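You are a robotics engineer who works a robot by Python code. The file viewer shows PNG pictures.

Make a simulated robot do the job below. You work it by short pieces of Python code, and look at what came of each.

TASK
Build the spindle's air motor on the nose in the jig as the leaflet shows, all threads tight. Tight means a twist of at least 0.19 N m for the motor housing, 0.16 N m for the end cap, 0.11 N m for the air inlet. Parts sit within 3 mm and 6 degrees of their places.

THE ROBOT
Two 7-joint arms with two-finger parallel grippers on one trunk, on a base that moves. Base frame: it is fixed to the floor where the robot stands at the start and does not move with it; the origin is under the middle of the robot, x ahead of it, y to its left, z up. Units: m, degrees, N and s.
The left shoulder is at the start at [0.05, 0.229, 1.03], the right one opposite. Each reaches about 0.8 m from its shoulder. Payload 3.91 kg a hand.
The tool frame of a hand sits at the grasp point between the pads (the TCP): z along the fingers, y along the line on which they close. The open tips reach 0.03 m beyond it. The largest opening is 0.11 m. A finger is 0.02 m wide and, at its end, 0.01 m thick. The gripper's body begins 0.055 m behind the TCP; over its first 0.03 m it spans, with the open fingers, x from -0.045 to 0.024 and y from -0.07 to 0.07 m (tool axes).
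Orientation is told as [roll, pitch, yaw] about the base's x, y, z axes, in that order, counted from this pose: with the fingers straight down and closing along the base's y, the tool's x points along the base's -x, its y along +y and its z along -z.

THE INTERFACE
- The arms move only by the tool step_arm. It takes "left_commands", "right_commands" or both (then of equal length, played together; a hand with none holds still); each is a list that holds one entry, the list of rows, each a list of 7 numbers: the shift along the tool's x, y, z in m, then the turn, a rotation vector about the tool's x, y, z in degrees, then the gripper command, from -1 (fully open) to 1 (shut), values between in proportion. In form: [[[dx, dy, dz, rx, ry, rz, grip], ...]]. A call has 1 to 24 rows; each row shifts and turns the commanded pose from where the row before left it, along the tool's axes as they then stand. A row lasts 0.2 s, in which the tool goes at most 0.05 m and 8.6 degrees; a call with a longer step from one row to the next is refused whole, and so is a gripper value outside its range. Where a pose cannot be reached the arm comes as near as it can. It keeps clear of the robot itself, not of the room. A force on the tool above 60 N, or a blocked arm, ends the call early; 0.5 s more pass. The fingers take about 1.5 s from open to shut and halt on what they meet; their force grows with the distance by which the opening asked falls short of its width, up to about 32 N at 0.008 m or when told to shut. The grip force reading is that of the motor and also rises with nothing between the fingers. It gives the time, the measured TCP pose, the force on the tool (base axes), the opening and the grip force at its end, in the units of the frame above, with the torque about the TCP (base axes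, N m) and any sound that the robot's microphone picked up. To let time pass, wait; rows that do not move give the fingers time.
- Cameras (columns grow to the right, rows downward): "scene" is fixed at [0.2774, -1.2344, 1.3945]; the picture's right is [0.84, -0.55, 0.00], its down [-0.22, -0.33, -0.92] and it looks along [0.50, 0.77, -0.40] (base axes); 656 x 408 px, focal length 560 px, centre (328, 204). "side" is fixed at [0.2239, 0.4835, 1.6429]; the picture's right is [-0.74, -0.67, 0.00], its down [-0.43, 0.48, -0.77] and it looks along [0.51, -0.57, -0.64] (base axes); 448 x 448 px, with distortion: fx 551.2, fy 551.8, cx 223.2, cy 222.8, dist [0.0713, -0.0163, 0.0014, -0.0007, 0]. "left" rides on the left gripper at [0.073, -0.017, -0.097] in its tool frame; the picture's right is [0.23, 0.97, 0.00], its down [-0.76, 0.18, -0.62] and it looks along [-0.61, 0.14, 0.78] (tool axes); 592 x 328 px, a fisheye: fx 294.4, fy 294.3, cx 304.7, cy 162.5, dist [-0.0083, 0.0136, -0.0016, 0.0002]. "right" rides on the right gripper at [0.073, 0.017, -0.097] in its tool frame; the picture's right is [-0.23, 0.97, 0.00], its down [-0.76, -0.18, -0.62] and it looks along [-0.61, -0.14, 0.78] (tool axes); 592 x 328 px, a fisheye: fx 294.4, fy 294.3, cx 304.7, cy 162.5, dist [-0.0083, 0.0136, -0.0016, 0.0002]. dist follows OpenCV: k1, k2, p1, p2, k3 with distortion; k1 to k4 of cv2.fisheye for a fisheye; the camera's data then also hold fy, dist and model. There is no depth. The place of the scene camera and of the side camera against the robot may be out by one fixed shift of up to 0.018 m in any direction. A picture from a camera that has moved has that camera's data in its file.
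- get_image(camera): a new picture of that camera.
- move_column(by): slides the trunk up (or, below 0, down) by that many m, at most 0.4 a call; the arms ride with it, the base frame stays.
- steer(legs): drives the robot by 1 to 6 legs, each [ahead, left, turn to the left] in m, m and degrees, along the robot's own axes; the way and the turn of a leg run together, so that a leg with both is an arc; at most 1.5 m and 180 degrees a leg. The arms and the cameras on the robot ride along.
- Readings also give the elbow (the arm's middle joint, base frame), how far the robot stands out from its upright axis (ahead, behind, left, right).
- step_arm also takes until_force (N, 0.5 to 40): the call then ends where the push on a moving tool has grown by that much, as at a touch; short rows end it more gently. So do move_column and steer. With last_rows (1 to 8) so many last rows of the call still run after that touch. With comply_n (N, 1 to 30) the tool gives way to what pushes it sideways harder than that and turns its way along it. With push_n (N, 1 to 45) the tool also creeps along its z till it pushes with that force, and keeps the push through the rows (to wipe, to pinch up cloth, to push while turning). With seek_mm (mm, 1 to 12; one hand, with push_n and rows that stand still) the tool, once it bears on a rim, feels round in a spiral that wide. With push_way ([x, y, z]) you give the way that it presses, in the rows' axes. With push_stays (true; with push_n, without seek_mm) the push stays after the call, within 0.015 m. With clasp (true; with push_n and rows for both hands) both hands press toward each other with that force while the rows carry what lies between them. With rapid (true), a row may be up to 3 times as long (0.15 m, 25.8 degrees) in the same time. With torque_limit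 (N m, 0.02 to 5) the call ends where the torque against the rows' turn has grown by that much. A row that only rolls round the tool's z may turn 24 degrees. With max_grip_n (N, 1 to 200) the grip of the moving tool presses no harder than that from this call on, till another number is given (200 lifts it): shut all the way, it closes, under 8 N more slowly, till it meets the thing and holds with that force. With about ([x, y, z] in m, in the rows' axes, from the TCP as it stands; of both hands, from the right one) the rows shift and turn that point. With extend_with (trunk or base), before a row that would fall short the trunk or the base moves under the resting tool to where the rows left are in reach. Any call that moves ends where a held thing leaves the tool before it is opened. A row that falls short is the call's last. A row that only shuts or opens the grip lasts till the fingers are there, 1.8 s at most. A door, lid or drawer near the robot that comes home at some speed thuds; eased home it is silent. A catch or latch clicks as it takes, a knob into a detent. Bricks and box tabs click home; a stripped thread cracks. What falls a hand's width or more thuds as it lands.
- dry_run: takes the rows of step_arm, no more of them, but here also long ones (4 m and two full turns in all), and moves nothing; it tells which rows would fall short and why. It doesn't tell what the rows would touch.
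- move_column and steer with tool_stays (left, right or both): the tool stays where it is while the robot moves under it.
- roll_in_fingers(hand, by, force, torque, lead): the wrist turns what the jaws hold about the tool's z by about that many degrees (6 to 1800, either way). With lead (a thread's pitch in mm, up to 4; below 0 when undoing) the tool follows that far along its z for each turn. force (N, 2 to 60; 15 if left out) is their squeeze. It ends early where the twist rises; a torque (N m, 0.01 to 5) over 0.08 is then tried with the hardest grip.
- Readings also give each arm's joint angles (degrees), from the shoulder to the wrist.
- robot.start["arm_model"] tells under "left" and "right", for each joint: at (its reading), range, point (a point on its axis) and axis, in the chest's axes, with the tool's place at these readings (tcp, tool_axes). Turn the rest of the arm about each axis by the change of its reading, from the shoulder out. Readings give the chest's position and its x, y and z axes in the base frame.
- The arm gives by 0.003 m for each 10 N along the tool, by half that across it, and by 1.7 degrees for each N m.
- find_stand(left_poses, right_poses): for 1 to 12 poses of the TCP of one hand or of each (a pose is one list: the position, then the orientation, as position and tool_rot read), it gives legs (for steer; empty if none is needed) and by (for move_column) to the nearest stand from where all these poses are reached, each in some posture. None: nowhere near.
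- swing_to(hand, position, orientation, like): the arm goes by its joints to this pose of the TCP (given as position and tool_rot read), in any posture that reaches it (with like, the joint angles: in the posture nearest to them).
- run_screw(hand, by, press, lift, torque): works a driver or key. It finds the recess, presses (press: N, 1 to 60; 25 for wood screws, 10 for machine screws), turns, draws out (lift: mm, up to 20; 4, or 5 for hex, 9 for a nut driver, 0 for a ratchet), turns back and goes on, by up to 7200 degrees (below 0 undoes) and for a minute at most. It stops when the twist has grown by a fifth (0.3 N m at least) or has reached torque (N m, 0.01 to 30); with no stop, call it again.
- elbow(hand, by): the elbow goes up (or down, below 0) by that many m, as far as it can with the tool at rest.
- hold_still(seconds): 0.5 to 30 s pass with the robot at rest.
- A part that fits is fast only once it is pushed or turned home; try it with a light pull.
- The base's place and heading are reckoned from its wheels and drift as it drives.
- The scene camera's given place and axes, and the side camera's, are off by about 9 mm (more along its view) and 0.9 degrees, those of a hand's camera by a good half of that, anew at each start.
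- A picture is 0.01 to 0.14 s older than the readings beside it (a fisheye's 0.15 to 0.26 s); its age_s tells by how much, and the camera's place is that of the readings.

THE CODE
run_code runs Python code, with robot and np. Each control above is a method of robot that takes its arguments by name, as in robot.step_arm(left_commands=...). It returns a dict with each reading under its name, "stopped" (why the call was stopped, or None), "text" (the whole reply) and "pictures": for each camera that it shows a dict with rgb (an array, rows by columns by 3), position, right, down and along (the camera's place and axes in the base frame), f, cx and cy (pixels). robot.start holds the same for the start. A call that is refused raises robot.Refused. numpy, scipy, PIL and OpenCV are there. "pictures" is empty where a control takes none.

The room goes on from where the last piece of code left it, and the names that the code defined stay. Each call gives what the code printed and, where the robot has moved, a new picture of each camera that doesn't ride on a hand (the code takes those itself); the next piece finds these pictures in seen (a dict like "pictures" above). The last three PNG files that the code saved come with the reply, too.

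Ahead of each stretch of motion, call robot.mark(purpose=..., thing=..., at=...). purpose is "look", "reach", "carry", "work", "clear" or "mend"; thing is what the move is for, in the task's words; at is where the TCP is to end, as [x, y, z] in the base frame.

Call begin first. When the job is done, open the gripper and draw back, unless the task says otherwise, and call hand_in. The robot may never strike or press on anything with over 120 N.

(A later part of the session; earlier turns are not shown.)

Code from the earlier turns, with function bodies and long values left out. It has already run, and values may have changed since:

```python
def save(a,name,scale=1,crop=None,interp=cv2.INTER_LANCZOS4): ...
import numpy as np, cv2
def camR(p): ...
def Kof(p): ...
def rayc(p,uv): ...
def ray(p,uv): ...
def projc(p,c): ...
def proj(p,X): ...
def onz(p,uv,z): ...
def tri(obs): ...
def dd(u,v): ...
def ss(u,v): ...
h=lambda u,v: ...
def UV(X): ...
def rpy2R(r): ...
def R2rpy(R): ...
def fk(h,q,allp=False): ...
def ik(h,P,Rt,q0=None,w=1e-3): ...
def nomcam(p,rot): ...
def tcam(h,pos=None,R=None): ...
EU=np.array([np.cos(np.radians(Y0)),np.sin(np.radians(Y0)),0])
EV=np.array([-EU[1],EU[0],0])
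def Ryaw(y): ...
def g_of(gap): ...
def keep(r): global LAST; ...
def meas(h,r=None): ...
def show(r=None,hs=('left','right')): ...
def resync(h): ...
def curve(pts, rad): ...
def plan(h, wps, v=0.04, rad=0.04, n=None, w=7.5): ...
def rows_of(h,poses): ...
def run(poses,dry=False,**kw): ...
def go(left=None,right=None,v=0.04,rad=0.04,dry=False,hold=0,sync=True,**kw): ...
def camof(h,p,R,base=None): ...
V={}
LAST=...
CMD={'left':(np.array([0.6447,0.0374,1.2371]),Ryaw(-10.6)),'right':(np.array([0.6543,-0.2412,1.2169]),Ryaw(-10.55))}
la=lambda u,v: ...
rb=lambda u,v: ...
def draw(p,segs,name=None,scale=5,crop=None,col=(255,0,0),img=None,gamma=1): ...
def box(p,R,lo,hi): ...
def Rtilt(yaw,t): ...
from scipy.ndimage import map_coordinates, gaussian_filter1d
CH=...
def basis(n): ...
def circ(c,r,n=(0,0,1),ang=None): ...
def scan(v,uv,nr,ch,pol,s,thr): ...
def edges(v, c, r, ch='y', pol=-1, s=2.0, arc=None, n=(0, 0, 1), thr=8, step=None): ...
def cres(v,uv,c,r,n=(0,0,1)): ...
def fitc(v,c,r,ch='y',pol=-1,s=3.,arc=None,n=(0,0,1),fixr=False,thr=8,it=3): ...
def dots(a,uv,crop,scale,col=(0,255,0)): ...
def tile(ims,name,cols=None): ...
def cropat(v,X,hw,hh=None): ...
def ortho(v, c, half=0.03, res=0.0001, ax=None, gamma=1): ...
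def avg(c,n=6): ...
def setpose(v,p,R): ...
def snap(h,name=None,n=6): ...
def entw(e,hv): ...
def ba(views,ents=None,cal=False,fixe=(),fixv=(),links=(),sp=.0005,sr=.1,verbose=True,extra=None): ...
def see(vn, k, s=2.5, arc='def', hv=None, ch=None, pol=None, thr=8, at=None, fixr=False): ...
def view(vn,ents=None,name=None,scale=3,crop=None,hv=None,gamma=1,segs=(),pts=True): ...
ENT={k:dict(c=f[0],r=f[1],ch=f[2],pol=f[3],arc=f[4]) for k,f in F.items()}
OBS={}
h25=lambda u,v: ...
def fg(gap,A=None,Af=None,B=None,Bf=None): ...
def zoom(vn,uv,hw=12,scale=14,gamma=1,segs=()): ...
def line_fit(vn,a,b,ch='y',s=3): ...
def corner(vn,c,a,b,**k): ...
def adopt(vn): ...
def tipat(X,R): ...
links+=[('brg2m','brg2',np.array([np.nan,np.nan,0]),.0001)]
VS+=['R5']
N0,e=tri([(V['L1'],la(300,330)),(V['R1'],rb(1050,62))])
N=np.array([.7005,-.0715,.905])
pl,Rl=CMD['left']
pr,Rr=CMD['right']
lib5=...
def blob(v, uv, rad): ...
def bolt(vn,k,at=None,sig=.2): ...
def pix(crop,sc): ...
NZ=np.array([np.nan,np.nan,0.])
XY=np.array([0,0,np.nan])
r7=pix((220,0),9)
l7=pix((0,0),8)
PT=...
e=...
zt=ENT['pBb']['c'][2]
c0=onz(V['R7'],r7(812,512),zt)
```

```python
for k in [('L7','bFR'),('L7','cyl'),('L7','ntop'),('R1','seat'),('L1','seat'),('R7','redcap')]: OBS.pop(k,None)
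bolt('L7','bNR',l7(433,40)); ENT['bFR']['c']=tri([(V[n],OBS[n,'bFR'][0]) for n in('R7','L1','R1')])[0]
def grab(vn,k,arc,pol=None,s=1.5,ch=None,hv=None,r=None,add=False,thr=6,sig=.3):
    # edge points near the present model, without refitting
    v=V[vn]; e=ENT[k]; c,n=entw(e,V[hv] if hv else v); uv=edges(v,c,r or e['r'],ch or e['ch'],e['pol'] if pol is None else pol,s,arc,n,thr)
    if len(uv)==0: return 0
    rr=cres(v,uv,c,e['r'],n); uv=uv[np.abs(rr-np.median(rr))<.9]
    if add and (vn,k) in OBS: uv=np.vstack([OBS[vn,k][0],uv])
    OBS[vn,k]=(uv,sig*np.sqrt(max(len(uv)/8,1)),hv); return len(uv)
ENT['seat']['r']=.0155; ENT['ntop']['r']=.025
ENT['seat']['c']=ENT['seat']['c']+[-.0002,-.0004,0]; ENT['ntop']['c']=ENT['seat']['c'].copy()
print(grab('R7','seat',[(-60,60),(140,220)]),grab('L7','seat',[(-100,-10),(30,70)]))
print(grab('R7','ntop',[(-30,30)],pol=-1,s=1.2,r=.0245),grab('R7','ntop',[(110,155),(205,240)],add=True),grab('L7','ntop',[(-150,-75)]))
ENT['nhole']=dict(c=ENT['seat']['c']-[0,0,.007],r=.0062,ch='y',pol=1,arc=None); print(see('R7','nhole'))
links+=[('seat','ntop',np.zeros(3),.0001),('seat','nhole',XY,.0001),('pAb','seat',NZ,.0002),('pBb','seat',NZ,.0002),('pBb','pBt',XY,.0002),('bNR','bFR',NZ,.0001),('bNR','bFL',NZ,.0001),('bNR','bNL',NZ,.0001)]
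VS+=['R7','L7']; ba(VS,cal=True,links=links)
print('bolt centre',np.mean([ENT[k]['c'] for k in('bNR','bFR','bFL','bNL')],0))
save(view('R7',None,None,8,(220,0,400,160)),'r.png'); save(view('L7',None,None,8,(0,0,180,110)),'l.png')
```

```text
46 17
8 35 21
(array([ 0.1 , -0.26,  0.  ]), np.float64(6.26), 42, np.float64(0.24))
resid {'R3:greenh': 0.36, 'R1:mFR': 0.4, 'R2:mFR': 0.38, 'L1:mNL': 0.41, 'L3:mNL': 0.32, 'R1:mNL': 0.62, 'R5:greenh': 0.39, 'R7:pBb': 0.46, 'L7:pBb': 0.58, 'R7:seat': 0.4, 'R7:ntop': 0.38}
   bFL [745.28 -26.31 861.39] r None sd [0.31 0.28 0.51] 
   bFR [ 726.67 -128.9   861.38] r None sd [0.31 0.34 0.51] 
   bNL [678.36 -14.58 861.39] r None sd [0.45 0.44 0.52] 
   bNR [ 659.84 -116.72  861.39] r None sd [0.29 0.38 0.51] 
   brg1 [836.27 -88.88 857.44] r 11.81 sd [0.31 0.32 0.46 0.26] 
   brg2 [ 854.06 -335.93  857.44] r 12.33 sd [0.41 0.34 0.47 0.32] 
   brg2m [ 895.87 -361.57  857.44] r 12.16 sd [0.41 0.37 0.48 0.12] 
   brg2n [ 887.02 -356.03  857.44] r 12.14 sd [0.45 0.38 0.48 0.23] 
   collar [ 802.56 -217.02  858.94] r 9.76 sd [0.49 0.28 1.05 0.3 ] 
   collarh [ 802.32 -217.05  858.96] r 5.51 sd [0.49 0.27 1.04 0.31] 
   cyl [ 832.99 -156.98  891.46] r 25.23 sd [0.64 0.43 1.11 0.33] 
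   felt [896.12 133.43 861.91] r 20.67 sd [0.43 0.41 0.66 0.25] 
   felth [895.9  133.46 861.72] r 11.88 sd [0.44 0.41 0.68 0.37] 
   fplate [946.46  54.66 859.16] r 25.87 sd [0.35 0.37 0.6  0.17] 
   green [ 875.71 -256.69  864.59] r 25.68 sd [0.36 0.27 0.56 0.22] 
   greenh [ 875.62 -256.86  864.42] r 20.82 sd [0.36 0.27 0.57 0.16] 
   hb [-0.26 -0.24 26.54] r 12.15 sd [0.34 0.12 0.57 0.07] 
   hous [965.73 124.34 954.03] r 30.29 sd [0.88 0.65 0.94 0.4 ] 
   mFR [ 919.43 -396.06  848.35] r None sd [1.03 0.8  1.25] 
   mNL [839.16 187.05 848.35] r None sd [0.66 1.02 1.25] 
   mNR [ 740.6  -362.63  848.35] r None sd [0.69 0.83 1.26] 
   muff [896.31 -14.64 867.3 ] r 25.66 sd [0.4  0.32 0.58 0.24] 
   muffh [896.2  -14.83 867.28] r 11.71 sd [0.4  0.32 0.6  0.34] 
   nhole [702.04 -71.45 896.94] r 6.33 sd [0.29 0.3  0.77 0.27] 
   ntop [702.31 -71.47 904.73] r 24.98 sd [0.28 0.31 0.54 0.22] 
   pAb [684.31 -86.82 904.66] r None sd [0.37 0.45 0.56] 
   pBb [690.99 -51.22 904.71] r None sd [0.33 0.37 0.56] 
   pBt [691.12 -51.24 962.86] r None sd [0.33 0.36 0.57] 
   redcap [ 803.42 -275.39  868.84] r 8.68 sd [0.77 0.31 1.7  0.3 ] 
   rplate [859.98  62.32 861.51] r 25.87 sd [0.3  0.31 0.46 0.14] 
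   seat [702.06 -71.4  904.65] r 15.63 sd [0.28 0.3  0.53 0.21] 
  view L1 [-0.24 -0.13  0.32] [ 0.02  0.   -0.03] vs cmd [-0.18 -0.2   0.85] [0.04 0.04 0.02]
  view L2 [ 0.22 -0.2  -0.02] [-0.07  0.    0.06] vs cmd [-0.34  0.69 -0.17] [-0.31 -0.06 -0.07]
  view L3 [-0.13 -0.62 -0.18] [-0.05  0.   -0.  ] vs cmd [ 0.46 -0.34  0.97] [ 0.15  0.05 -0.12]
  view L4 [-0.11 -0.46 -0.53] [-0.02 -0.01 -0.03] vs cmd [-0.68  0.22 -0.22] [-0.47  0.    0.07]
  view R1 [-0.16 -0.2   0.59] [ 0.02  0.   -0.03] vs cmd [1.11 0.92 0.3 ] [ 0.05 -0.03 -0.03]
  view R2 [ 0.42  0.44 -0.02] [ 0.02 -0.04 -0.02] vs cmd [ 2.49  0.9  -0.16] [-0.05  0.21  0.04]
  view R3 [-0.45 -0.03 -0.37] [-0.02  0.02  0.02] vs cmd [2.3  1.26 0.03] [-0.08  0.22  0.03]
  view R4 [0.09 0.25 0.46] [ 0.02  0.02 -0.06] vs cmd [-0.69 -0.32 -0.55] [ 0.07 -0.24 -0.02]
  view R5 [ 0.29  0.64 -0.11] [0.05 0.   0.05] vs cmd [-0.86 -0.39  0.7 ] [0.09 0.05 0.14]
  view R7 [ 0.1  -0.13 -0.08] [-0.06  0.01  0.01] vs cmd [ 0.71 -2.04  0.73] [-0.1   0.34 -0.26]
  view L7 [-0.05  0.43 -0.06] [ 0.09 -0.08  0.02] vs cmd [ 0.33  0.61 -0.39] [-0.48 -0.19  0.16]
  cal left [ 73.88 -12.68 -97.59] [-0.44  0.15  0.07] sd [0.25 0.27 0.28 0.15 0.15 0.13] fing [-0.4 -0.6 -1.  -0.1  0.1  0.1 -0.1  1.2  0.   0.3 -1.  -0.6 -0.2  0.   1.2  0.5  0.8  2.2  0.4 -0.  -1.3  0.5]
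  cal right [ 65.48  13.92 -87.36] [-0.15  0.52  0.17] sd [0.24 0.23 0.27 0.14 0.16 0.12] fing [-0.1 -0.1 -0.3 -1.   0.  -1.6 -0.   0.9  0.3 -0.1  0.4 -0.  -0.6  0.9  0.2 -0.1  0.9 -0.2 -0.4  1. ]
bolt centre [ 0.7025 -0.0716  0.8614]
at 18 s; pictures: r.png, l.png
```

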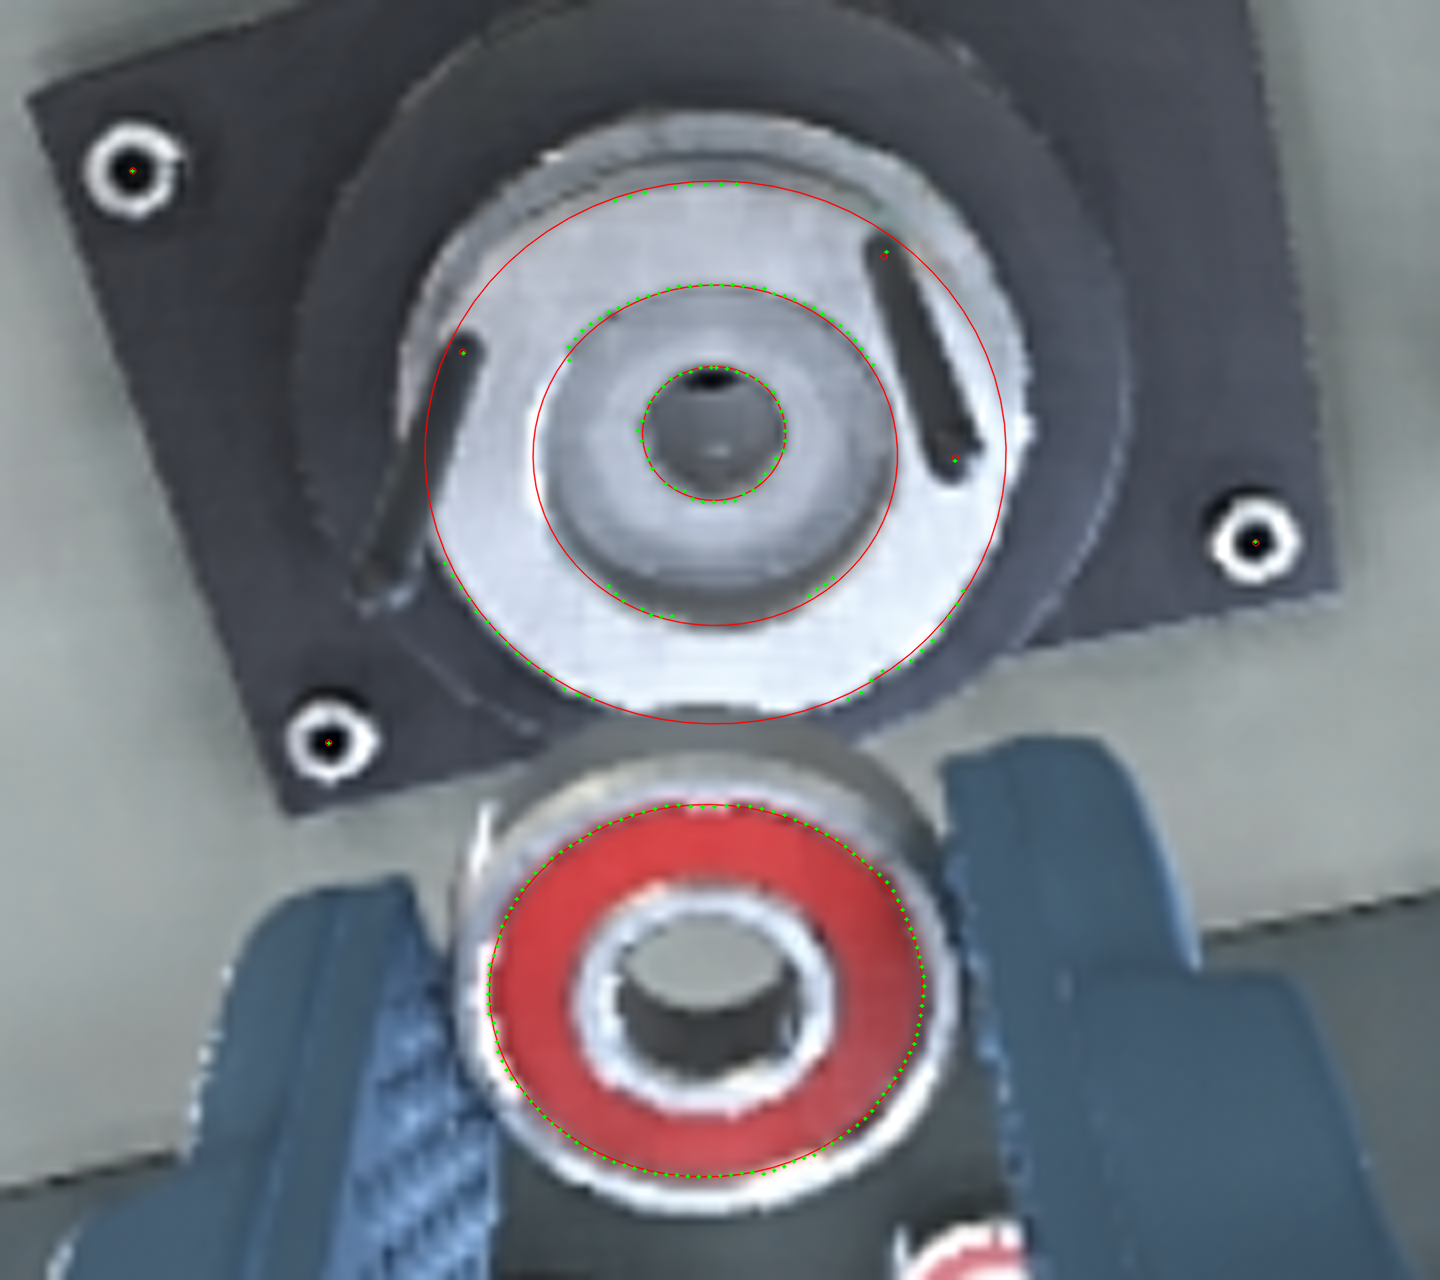

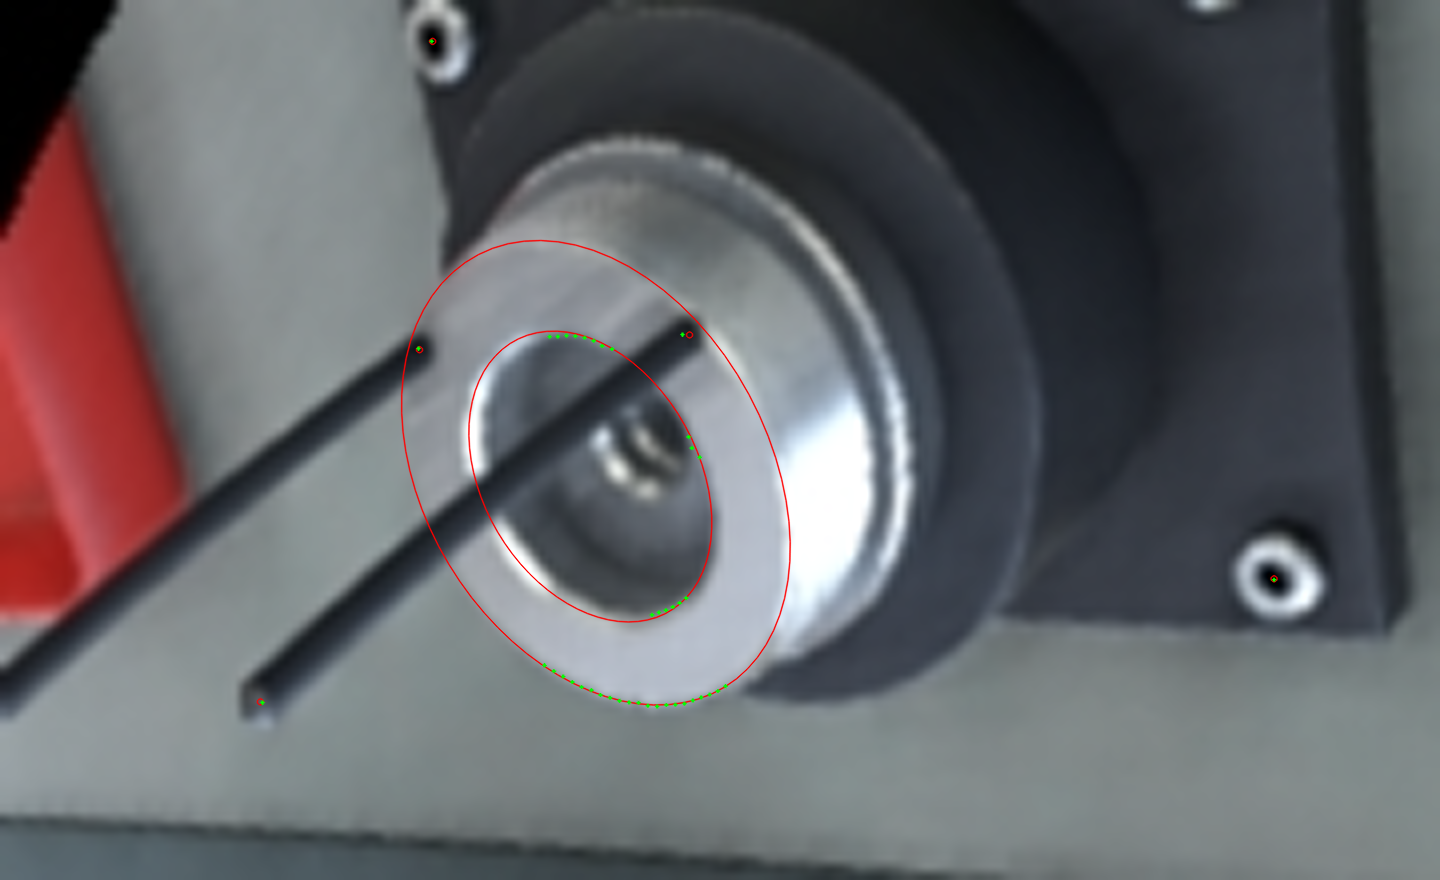

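```python
N=np.array([.70230,-.07148,.9047])
def tcp_for(ent,X,R): return np.array(X)-R@ENT[ent]['c']
adopt('R7'); Rr=Ryaw(-10.2)
pr=tcp_for('hb',N+[0,0,.010],Rr)
robot.mark(purpose="carry",thing="bearing",at=list(map(float,pr-[0,0,.006])))
r=go(right=[(pr+[0,0,.052],Rr,None),(pr,None,None)],v=0.018,rad=0.01); show(hs=['right'])
snap('right','R8'); snap('left','L8')
for n in('R8','L8'):
    for k in('bNR','bFR','bFL','bNL'): print(n,k,bolt(n,k))
save(view('R8',['seat','hb','bNR','bFR','bFL','bNL','pBt'],None,5,(170,0,450,200)),'r.png'); save(view('L8',['seat','hb','bNR','bFL'],None,8,(0,0,180,110),hv='R8'),'l.png')
```

```text
t 19.7 stopped: None {"right joints allow a turn about the tool's z of": [300.0, -70.0]}
  right [ 0.7005 -0.0702  0.9425] [0.1, -0.3, -9.8] err mm [-1.6  1.   1.3] deg [ 0.05 -0.31  0.4 ] F [-0.6, -0.2, 0.1] T [-0.01, 0.0, -0.01] gap 0.0289 9.8 q [ 102   10 -103   96  -80   78  -96] {}
R8 bNR [-0.2  0. ]
R8 bFR [ 0.8 -0.5]
R8 bFL [-1.5 -0.7]
R8 bNL [-1.2 -0.5]
L8 bNR [-0.8  1. ]
L8 bFR [-2.3  3.5]
L8 bFL [-0.4  0.8]
L8 bNL None
at 20 s; pictures: scene, side, r.png, l.png
```

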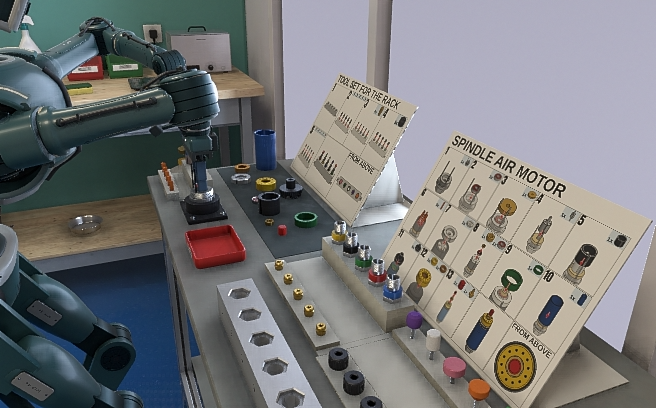

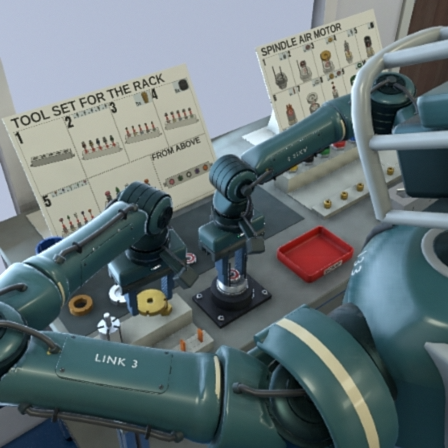

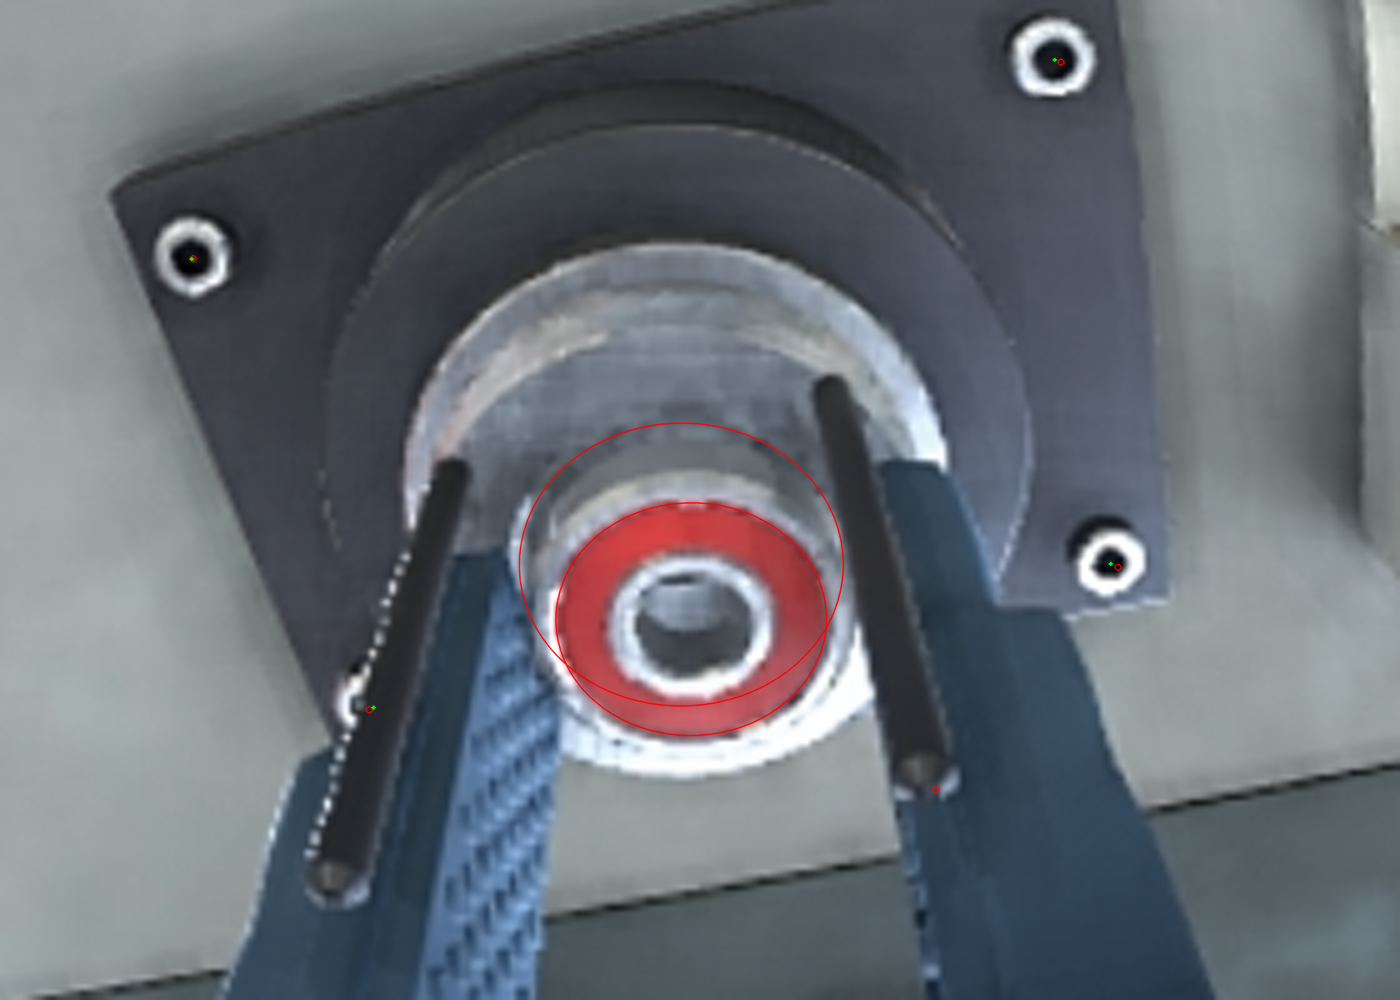

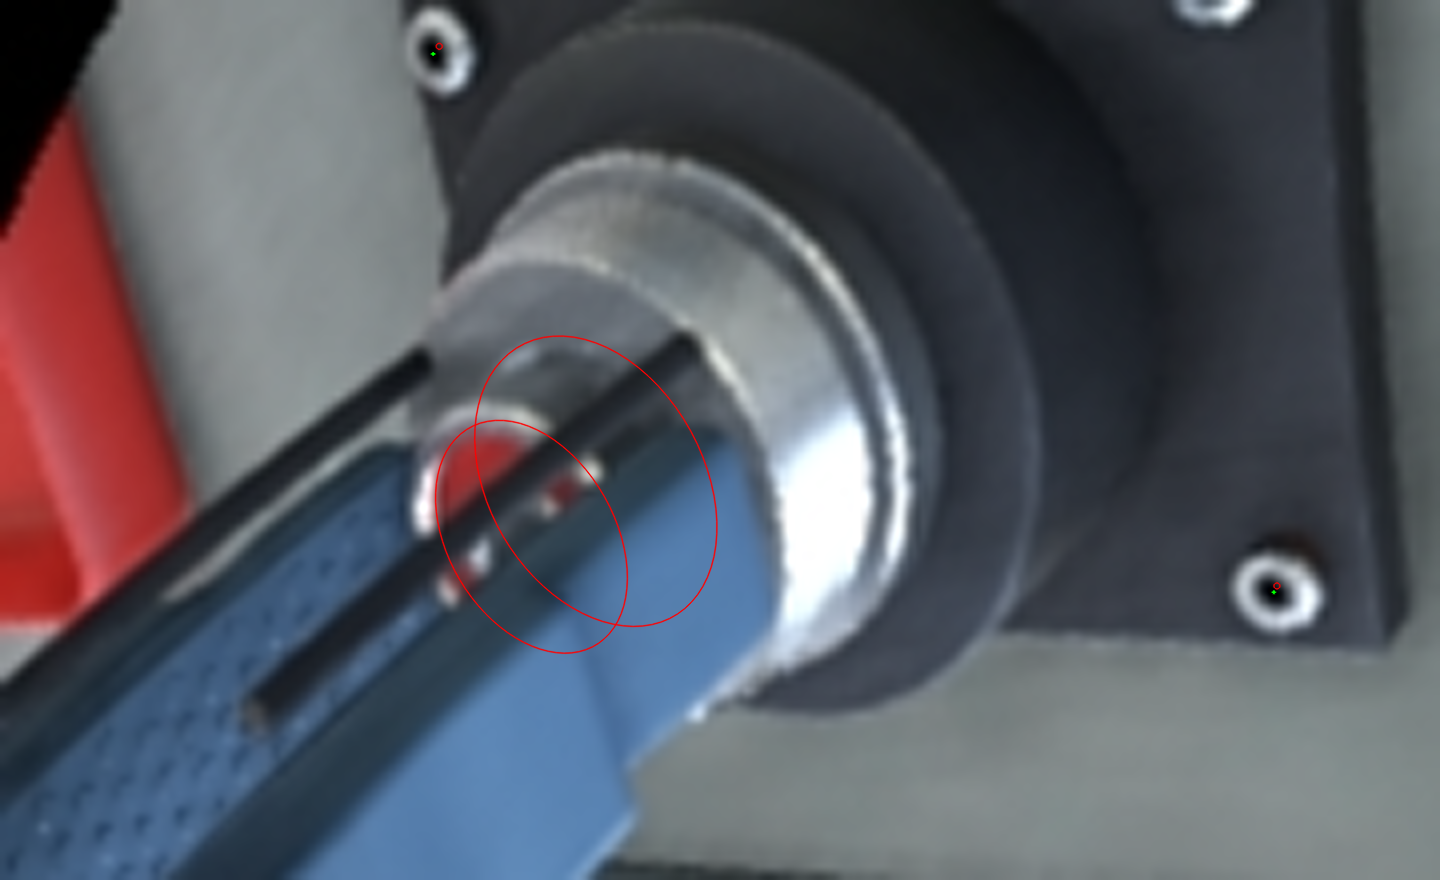

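```python
OBS.pop(('R8','bFR')); OBS.pop(('L8','bFR'))
r8=pix((170,0),5); l8=pix((0,0),8)
OBS['R8','pBt']=(r8(926,773),.6,None); OBS['R8','pAt']=(r8(337,880),.6,None); OBS['R7','pAt']=(r7(432,668),.8,None); OBS['L8','pBt']=(l8(258,718),.7,None)
ENT['pAt']=dict(c=np.r_[ENT['pAb']['c'][:2],.963],r=None)
OBS['R8','pAb']=(r8(453,473),.6,None); OBS['R8','pBb']=(r8(830,390),.6,None); OBS['L8','pBb']=(l8(682,350),.6,None)
ENT['flange']=dict(c=N-[0,0,.018],r=.030,ch='y',pol=-1,arc=[(-75,75)])
print(see('R8','flange',s=4),see('R7','flange',s=4),see('R8','hb'))
print(see('L8','hb',hv='R8',s=3,arc=[(70,140)],fixr=True,thr=10))
OBS.pop(('L8','hb'),None)
links+=[('pAb','pAt',XY,.0002),('pAt','pBt',NZ,.0002),('flange','seat',XY,.0001)]
VS+=['R8','L8']; ba(VS,cal=True,links=links,verbose=False)
JIG=['bNR','bFR','bFL','bNL','pAb','pBb','pAt','pBt','seat','ntop','nhole','flange']
for k in JIG+['hb']: print(k,np.round(ENT[k]['c']*1e3,2),ENT[k].get('r'))
v=V['R8']; c,n=entw(ENT['hb'],v); print('bearing - seat mm',(c-ENT['seat']['c'])*1e3,'tilt',np.degrees(n[:2]),'vs cmd',(v['tp']-v['cmd'][0])*1e3,R2rpy(v['tR']))
save(view('R8',None,None,5,(170,0,450,200)),'r.png'); save(view('L8',['seat','hb','bNR','bFL','flange','pBt'],None,8,(0,0,180,110),hv='R8'),'l.png')
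```

```text
(array([ 1.06, -1.11,  0.  ]), np.float64(29.42), 49, np.float64(0.18)) (array([ 1.3 , -0.62,  0.  ]), np.float64(29.67), 47, np.float64(0.26)) (array([-0.02, -0.01, -0.  ]), np.float64(12.19), 120, np.float64(0.13))
no L8 hb
None
bNR [ 659.99 -116.77  861.26] None
bFR [ 726.74 -128.92  861.25] None
bFL [745.38 -26.39 861.24] None
bNL [678.4  -14.43 861.26] None
pAb [684.42 -86.75 904.62] None
pBb [690.82 -51.26 904.73] None
pAt [684.47 -86.78 962.92] None
pBt [690.97 -51.23 962.9 ] None
seat [702.06 -71.44 904.63] 0.015634084128148575
ntop [702.3  -71.5  904.69] 0.024981816146693175
nhole [702.04 -71.48 896.89] 0.006332169116787559
flange [702.06 -71.46 891.21] 0.028742491626797442
hb [-0.25 -0.24 26.5 ] 0.012156994283218349
bearing - seat mm [-0.0289  1.4719 12.0642] tilt [0.302  0.0735] vs cmd [-0.3999  1.4814  1.9437] [ 0.1239 -0.285  -9.8166]
at 20 s; pictures: r.png, l.png
```

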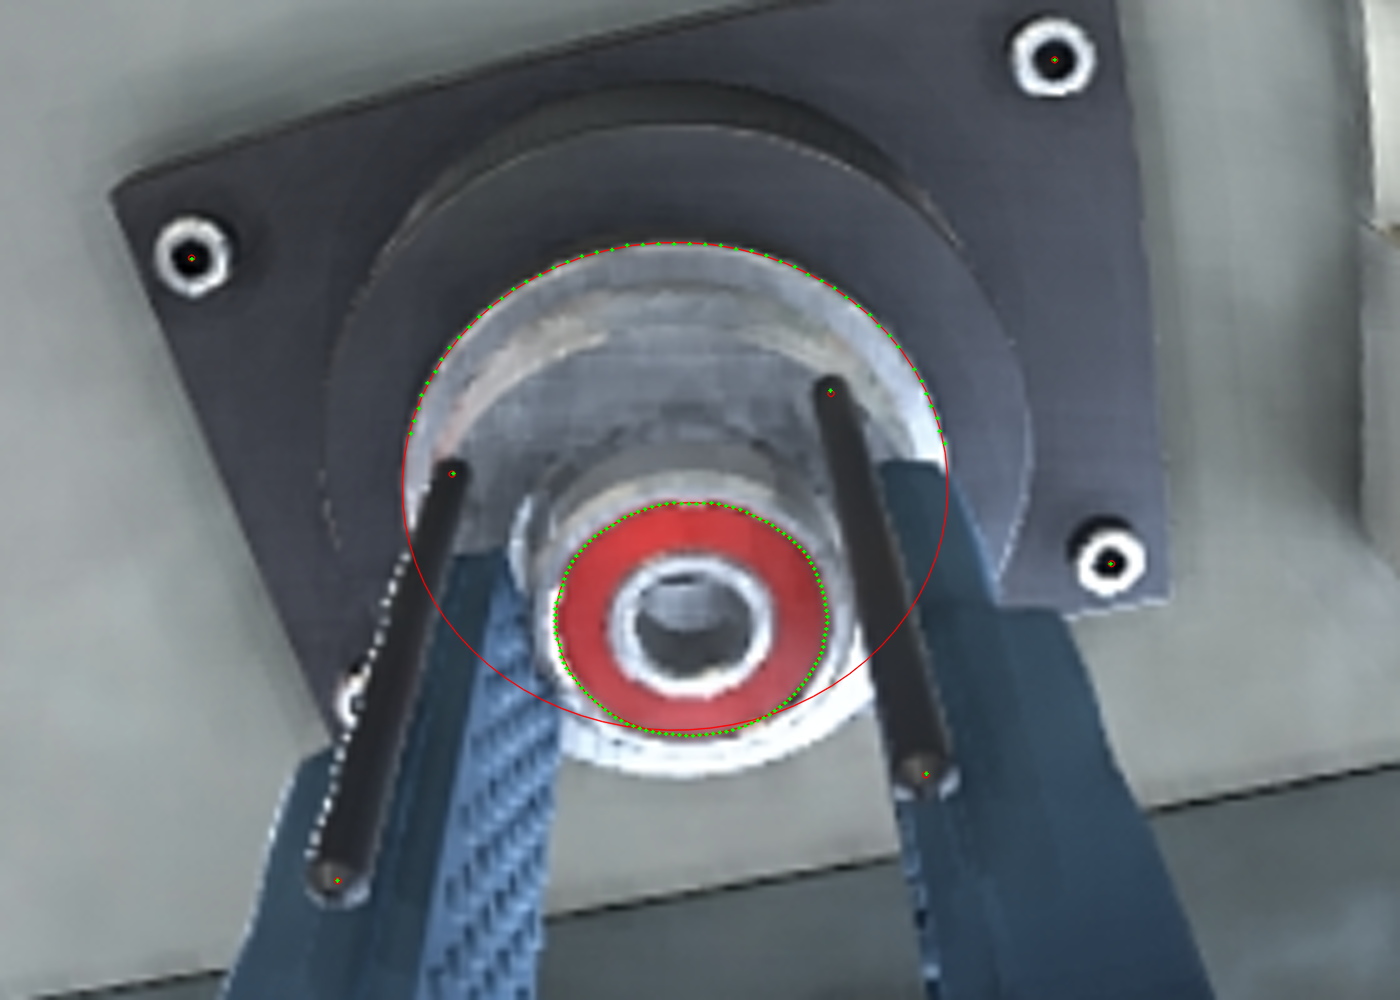

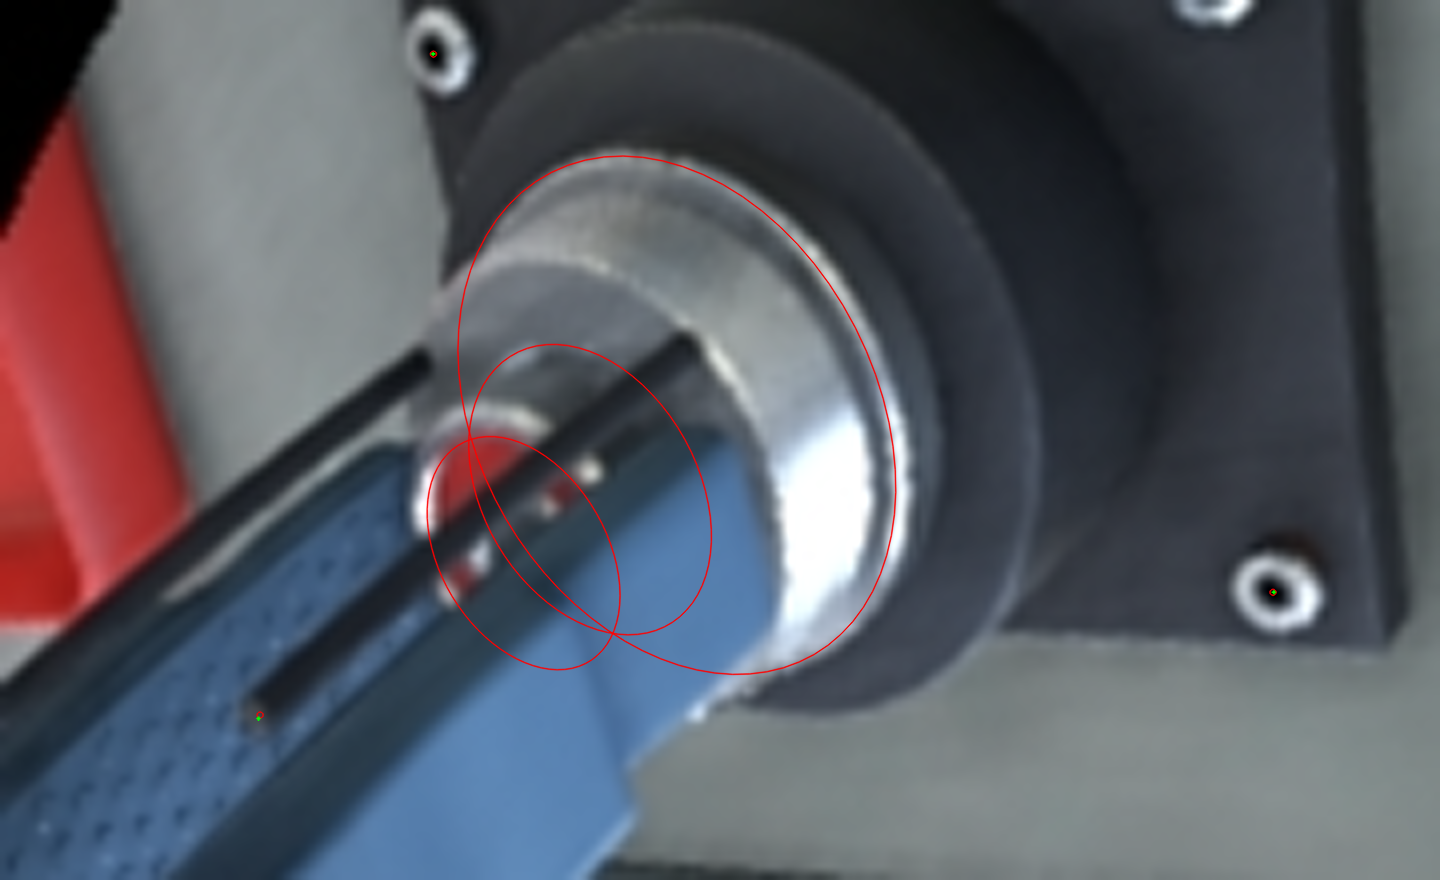

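```python
adopt('R8')
def adoptp(vn): v=V[vn]; CMD[v['hand']]=(v['tp'].copy(),CMD[v['hand']][1])
def locate(vn,ks=('bNR','bFR','bFL','bNL'),tol=3):
    for k in ks:
        d=bolt(vn,k)
        if d is not None and np.abs(d).max()>tol: OBS.pop((vn,k),None); print('dropped',k,d)
N=ENT['seat']['c'].copy()+[.00015,-.00003,0]
p,R=CMD['right']; c,n=entw(ENT['hb'],V['R8'])
d=N+[0,0,.0082]-c
r=go(right=[(p+d*[1,1,.6],None,None),(p+d,None,None)],v=0.002,rad=0.001); show(hs=['right'])
snap('right','R9'); locate('R9',('bNR','bFL','bNL')); print(see('R9','flange'),see('R9','hb'))
ba(['R9'],ents=[],fixe=JIG+['hb'])
v=V['R9']; c,n=entw(ENT['hb'],v); print('bearing - seat mm',(c-N)*1e3)
save(view('R9',None,None,5,(170,0,450,200)),'r.png')
```

```text
t 21.1 stopped: None {"right joints allow a turn about the tool's z of": [300.0, -70.0]}
  right [ 0.7006 -0.0715  0.9388] [0.1, -0.2, -9.9] err mm [-1.3 -0.3 -0.5] deg [-0.01  0.09 -0.08] F [-0.6, 0.5, -0.5] T [-0.01, -0.02, 0.0] gap 0.0289 9.8 q [ 101   10 -103   96  -80   78  -97] {}
(array([-0.34, -0.19,  0.  ]), np.float64(28.9), 48, np.float64(0.19)) (array([-0.01, -0.  , -0.  ]), np.float64(12.19), 120, np.float64(0.12))
resid {}
  view R9 [ 0.71  0.08 -0.85] [-0.04  0.02  0.03] vs cmd [ 0.24 -0.15 -1.95] [-0.02  0.09 -0.  ]
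bearing - seat mm [ 0.2051 -0.1573  6.249 ]
at 21 s; pictures: scene, side, r.png
```

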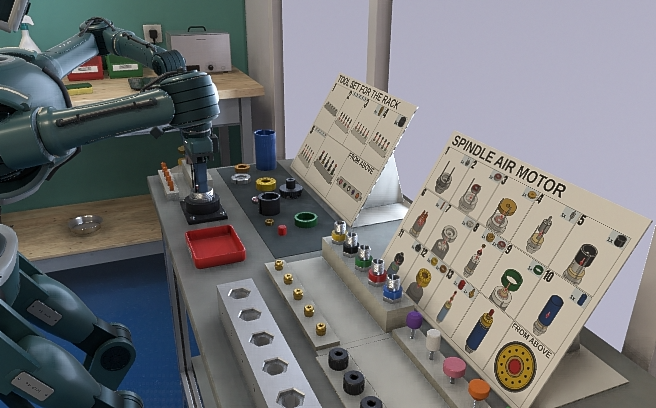

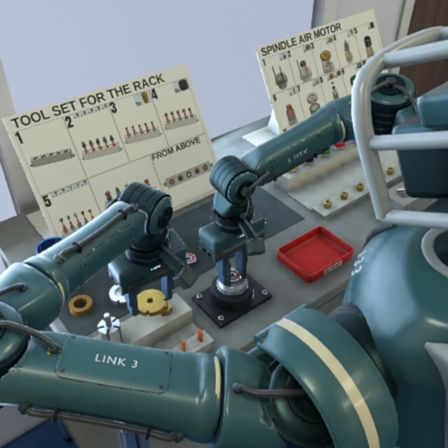

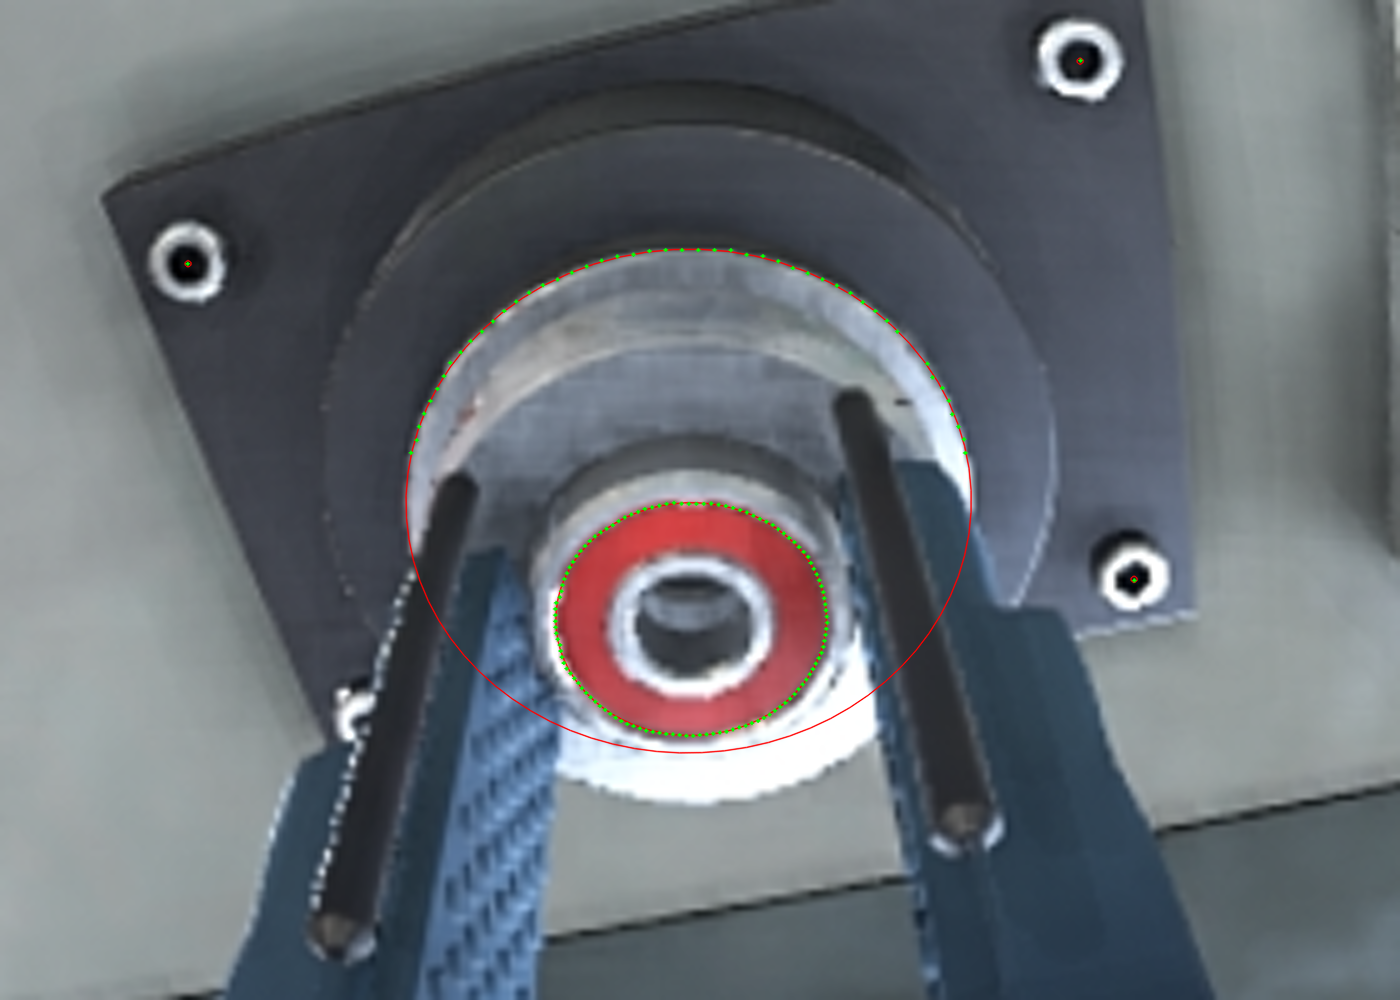

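```python
adoptp('R9'); p,R=CMD['right']
r=run({'right':[(p+[-.0001,.0001,-.0008*i],R,1.0) for i in range(1,6)]+[(p+[-.0001,.0001,-.004],R,1.0)]*2},until_force=4); show(hs=['right']); print(r['text'][:300])
snap('right','R10'); locate('R10',('bNR','bFL','bNL')); print(see('R10','flange'),see('R10','hb'))
ba(['R10'],ents=[],fixe=JIG+['hb'])
v=V['R10']; c,n=entw(ENT['hb'],v); print('bearing - seat mm',(c-N)*1e3)
save(view('R10',None,None,5,(170,0,450,200)),'r.png')
```

```text
t 22.2 stopped: stopped in row 3 (right hand): the force on the tool changed by as much as was asked; the commanded pose now lies on the row's line, as far along as the tool got {"right joints allow a turn about the tool's z of": [300.0, -70.0], 'stopped in row 3 (right hand)': "the force on the tool changed by as much as was asked; the commanded pose now lies on the row's line, as far along as the tool got"}
  right [ 0.7006 -0.0715  0.9387] [0.0, -0.2, -9.8] err mm [-1.4 -0.2  5.3] deg [-0.11  0.1   0.02] F [-1.1, 0.0, -0.1] T [-0.02, 0.01, 0.03] gap 0.0289 9.3 q [ 101   10 -103   96  -80   78  -97] {}
time_s: 22.2
left_position: [0.7314, 0.0957, 0.9804]
left_tool_rot: [-0.5, -7.1, -14.8]
left_ft_force: [-0.6, -0.8, -1.5]
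left_ft_torque: [0.0, -0.03, 0.01]
left_finger_gap: 0.0512
left_gripper_force: 12.6
left_joint angles: [114.0, 52.8, -110.4, 121.4, 95.7, -78.0, 62.1]
left_elbow: [0.6164, 0.3884
(array([-0.4, -0.2,  0. ]), np.float64(28.87), 48, np.float64(0.19)) (array([ 0., -0.,  0.]), np.float64(12.2), 120, np.float64(0.12))
resid {}
  view R10 [ 0.73  0.07 -0.85] [-0.02  0.01 -0.  ] vs cmd [ 0.13 -0.08  3.95] [-0.07  0.09  0.03]
bearing - seat mm [ 0.2307 -0.1535  6.2016]
at 22 s; pictures: scene, side, r.png
```

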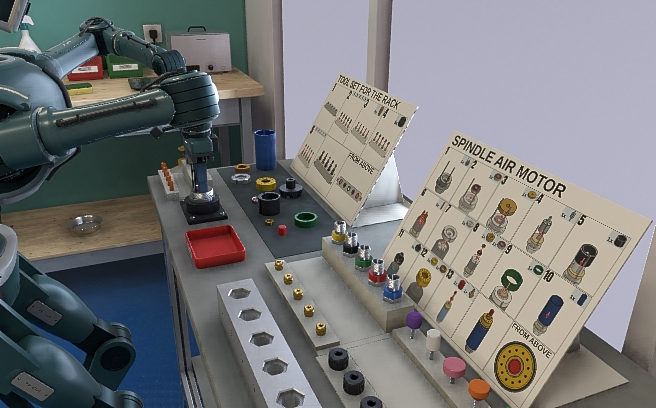

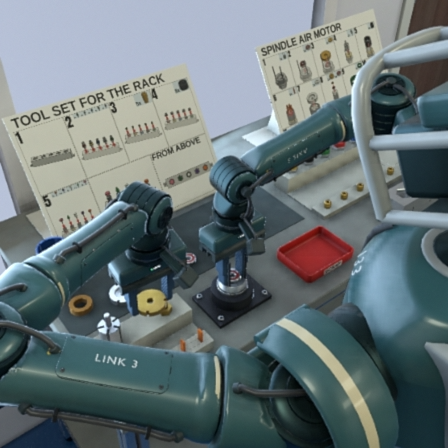

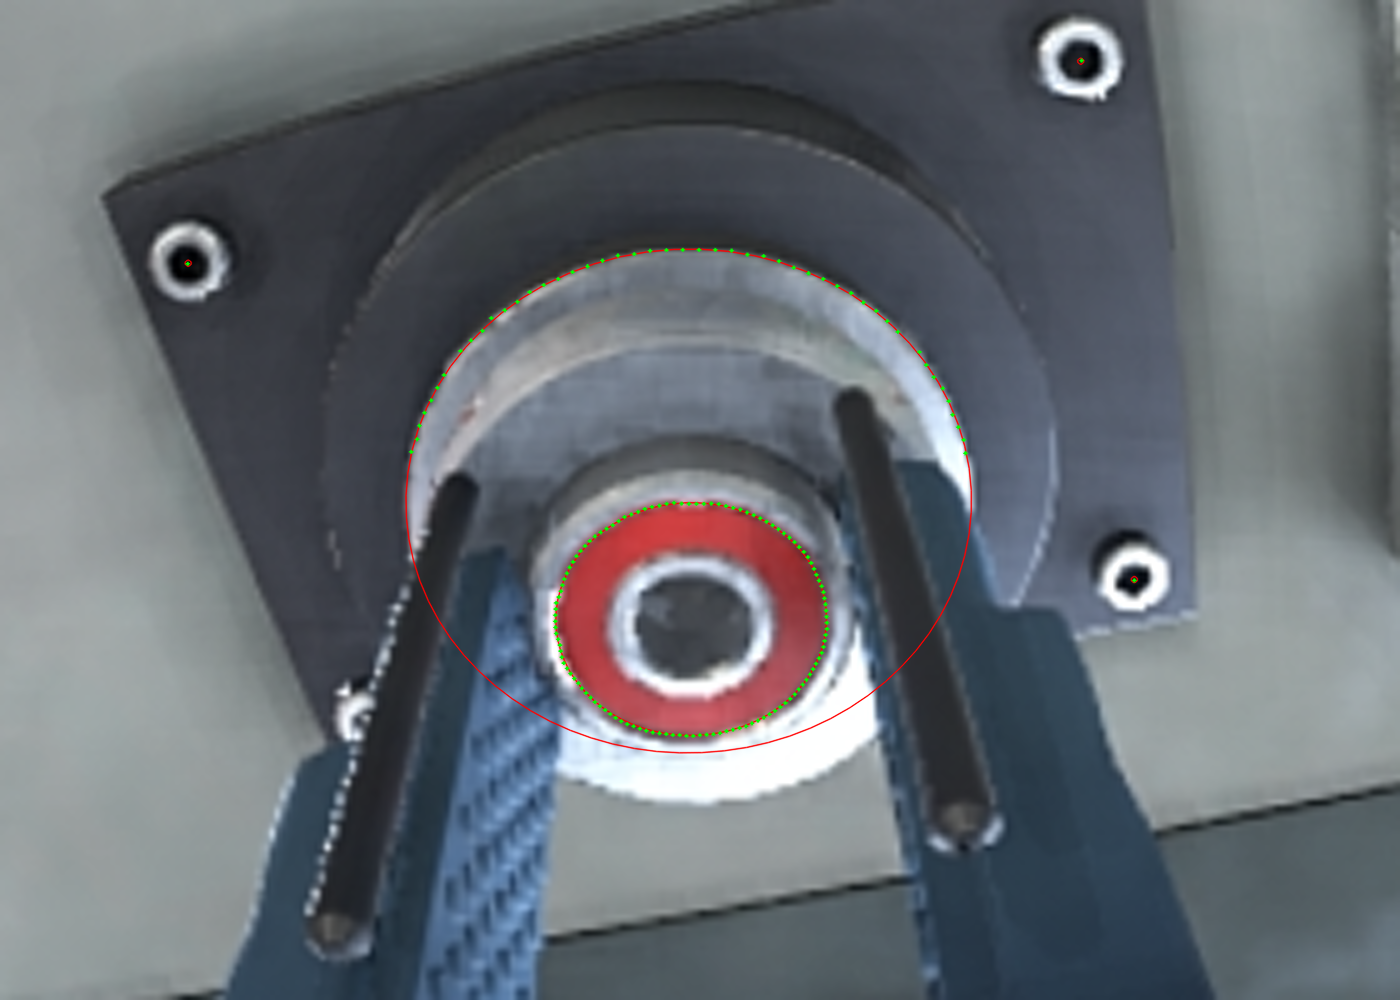

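```python
adoptp('R10'); p,R=CMD['right']
def wrench(h,r=None):
    r=r or LAST; return np.array(r.get(h+'_mean force',r[h+'_ft_force'])),np.array(r[h+'_ft_torque'])
robot.mark(purpose="work",thing="bearing",at=list(map(float,p-[0,0,.003])))
r=run({'right':[(p+[0,0,-.0009*i],R,1.0) for i in range(1,4)]+[(p+[0,0,-.0027],R,1.0)]*4}); show(hs=['right'])
snap('right','R11'); locate('R11',('bNR','bFL','bNL')); print(see('R11','flange'),see('R11','hb'))
ba(['R11'],ents=[],fixe=JIG+['hb'])
v=V['R11']; c,n=entw(ENT['hb'],v); print('bearing - seat mm',(c-N)*1e3)
save(view('R11',None,None,5,(170,0,450,200)),'r.png')
```

```text
t 23.6 stopped: None {"right joints allow a turn about the tool's z of": [300.0, -70.0]}
  right [ 0.7002 -0.0712  0.9387] [0.0, -0.2, -9.8] err mm [-1.9  0.1  4.1] deg [-0.11  0.1   0.02] F [-0.3, -1.1, 4.2] T [-0.05, 0.06, 0.03] gap 0.0289 9.6 q [ 101   10 -103   96  -80   78  -97] {'right_mean force': [0.09, -0.83, 4.99]}
(array([-0.42, -0.17,  0.  ]), np.float64(28.9), 50, np.float64(0.17)) (array([ 0.01, -0.02,  0.  ]), np.float64(12.19), 120, np.float64(0.12))
resid {}
  view R11 [ 0.77  0.05 -0.91] [-0.04  0.03 -0.03] vs cmd [-0.36  0.28  2.64] [-0.1   0.11  0.  ]
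bearing - seat mm [-0.1397  0.1065  6.1447]
at 24 s; pictures: scene, side, r.png
```

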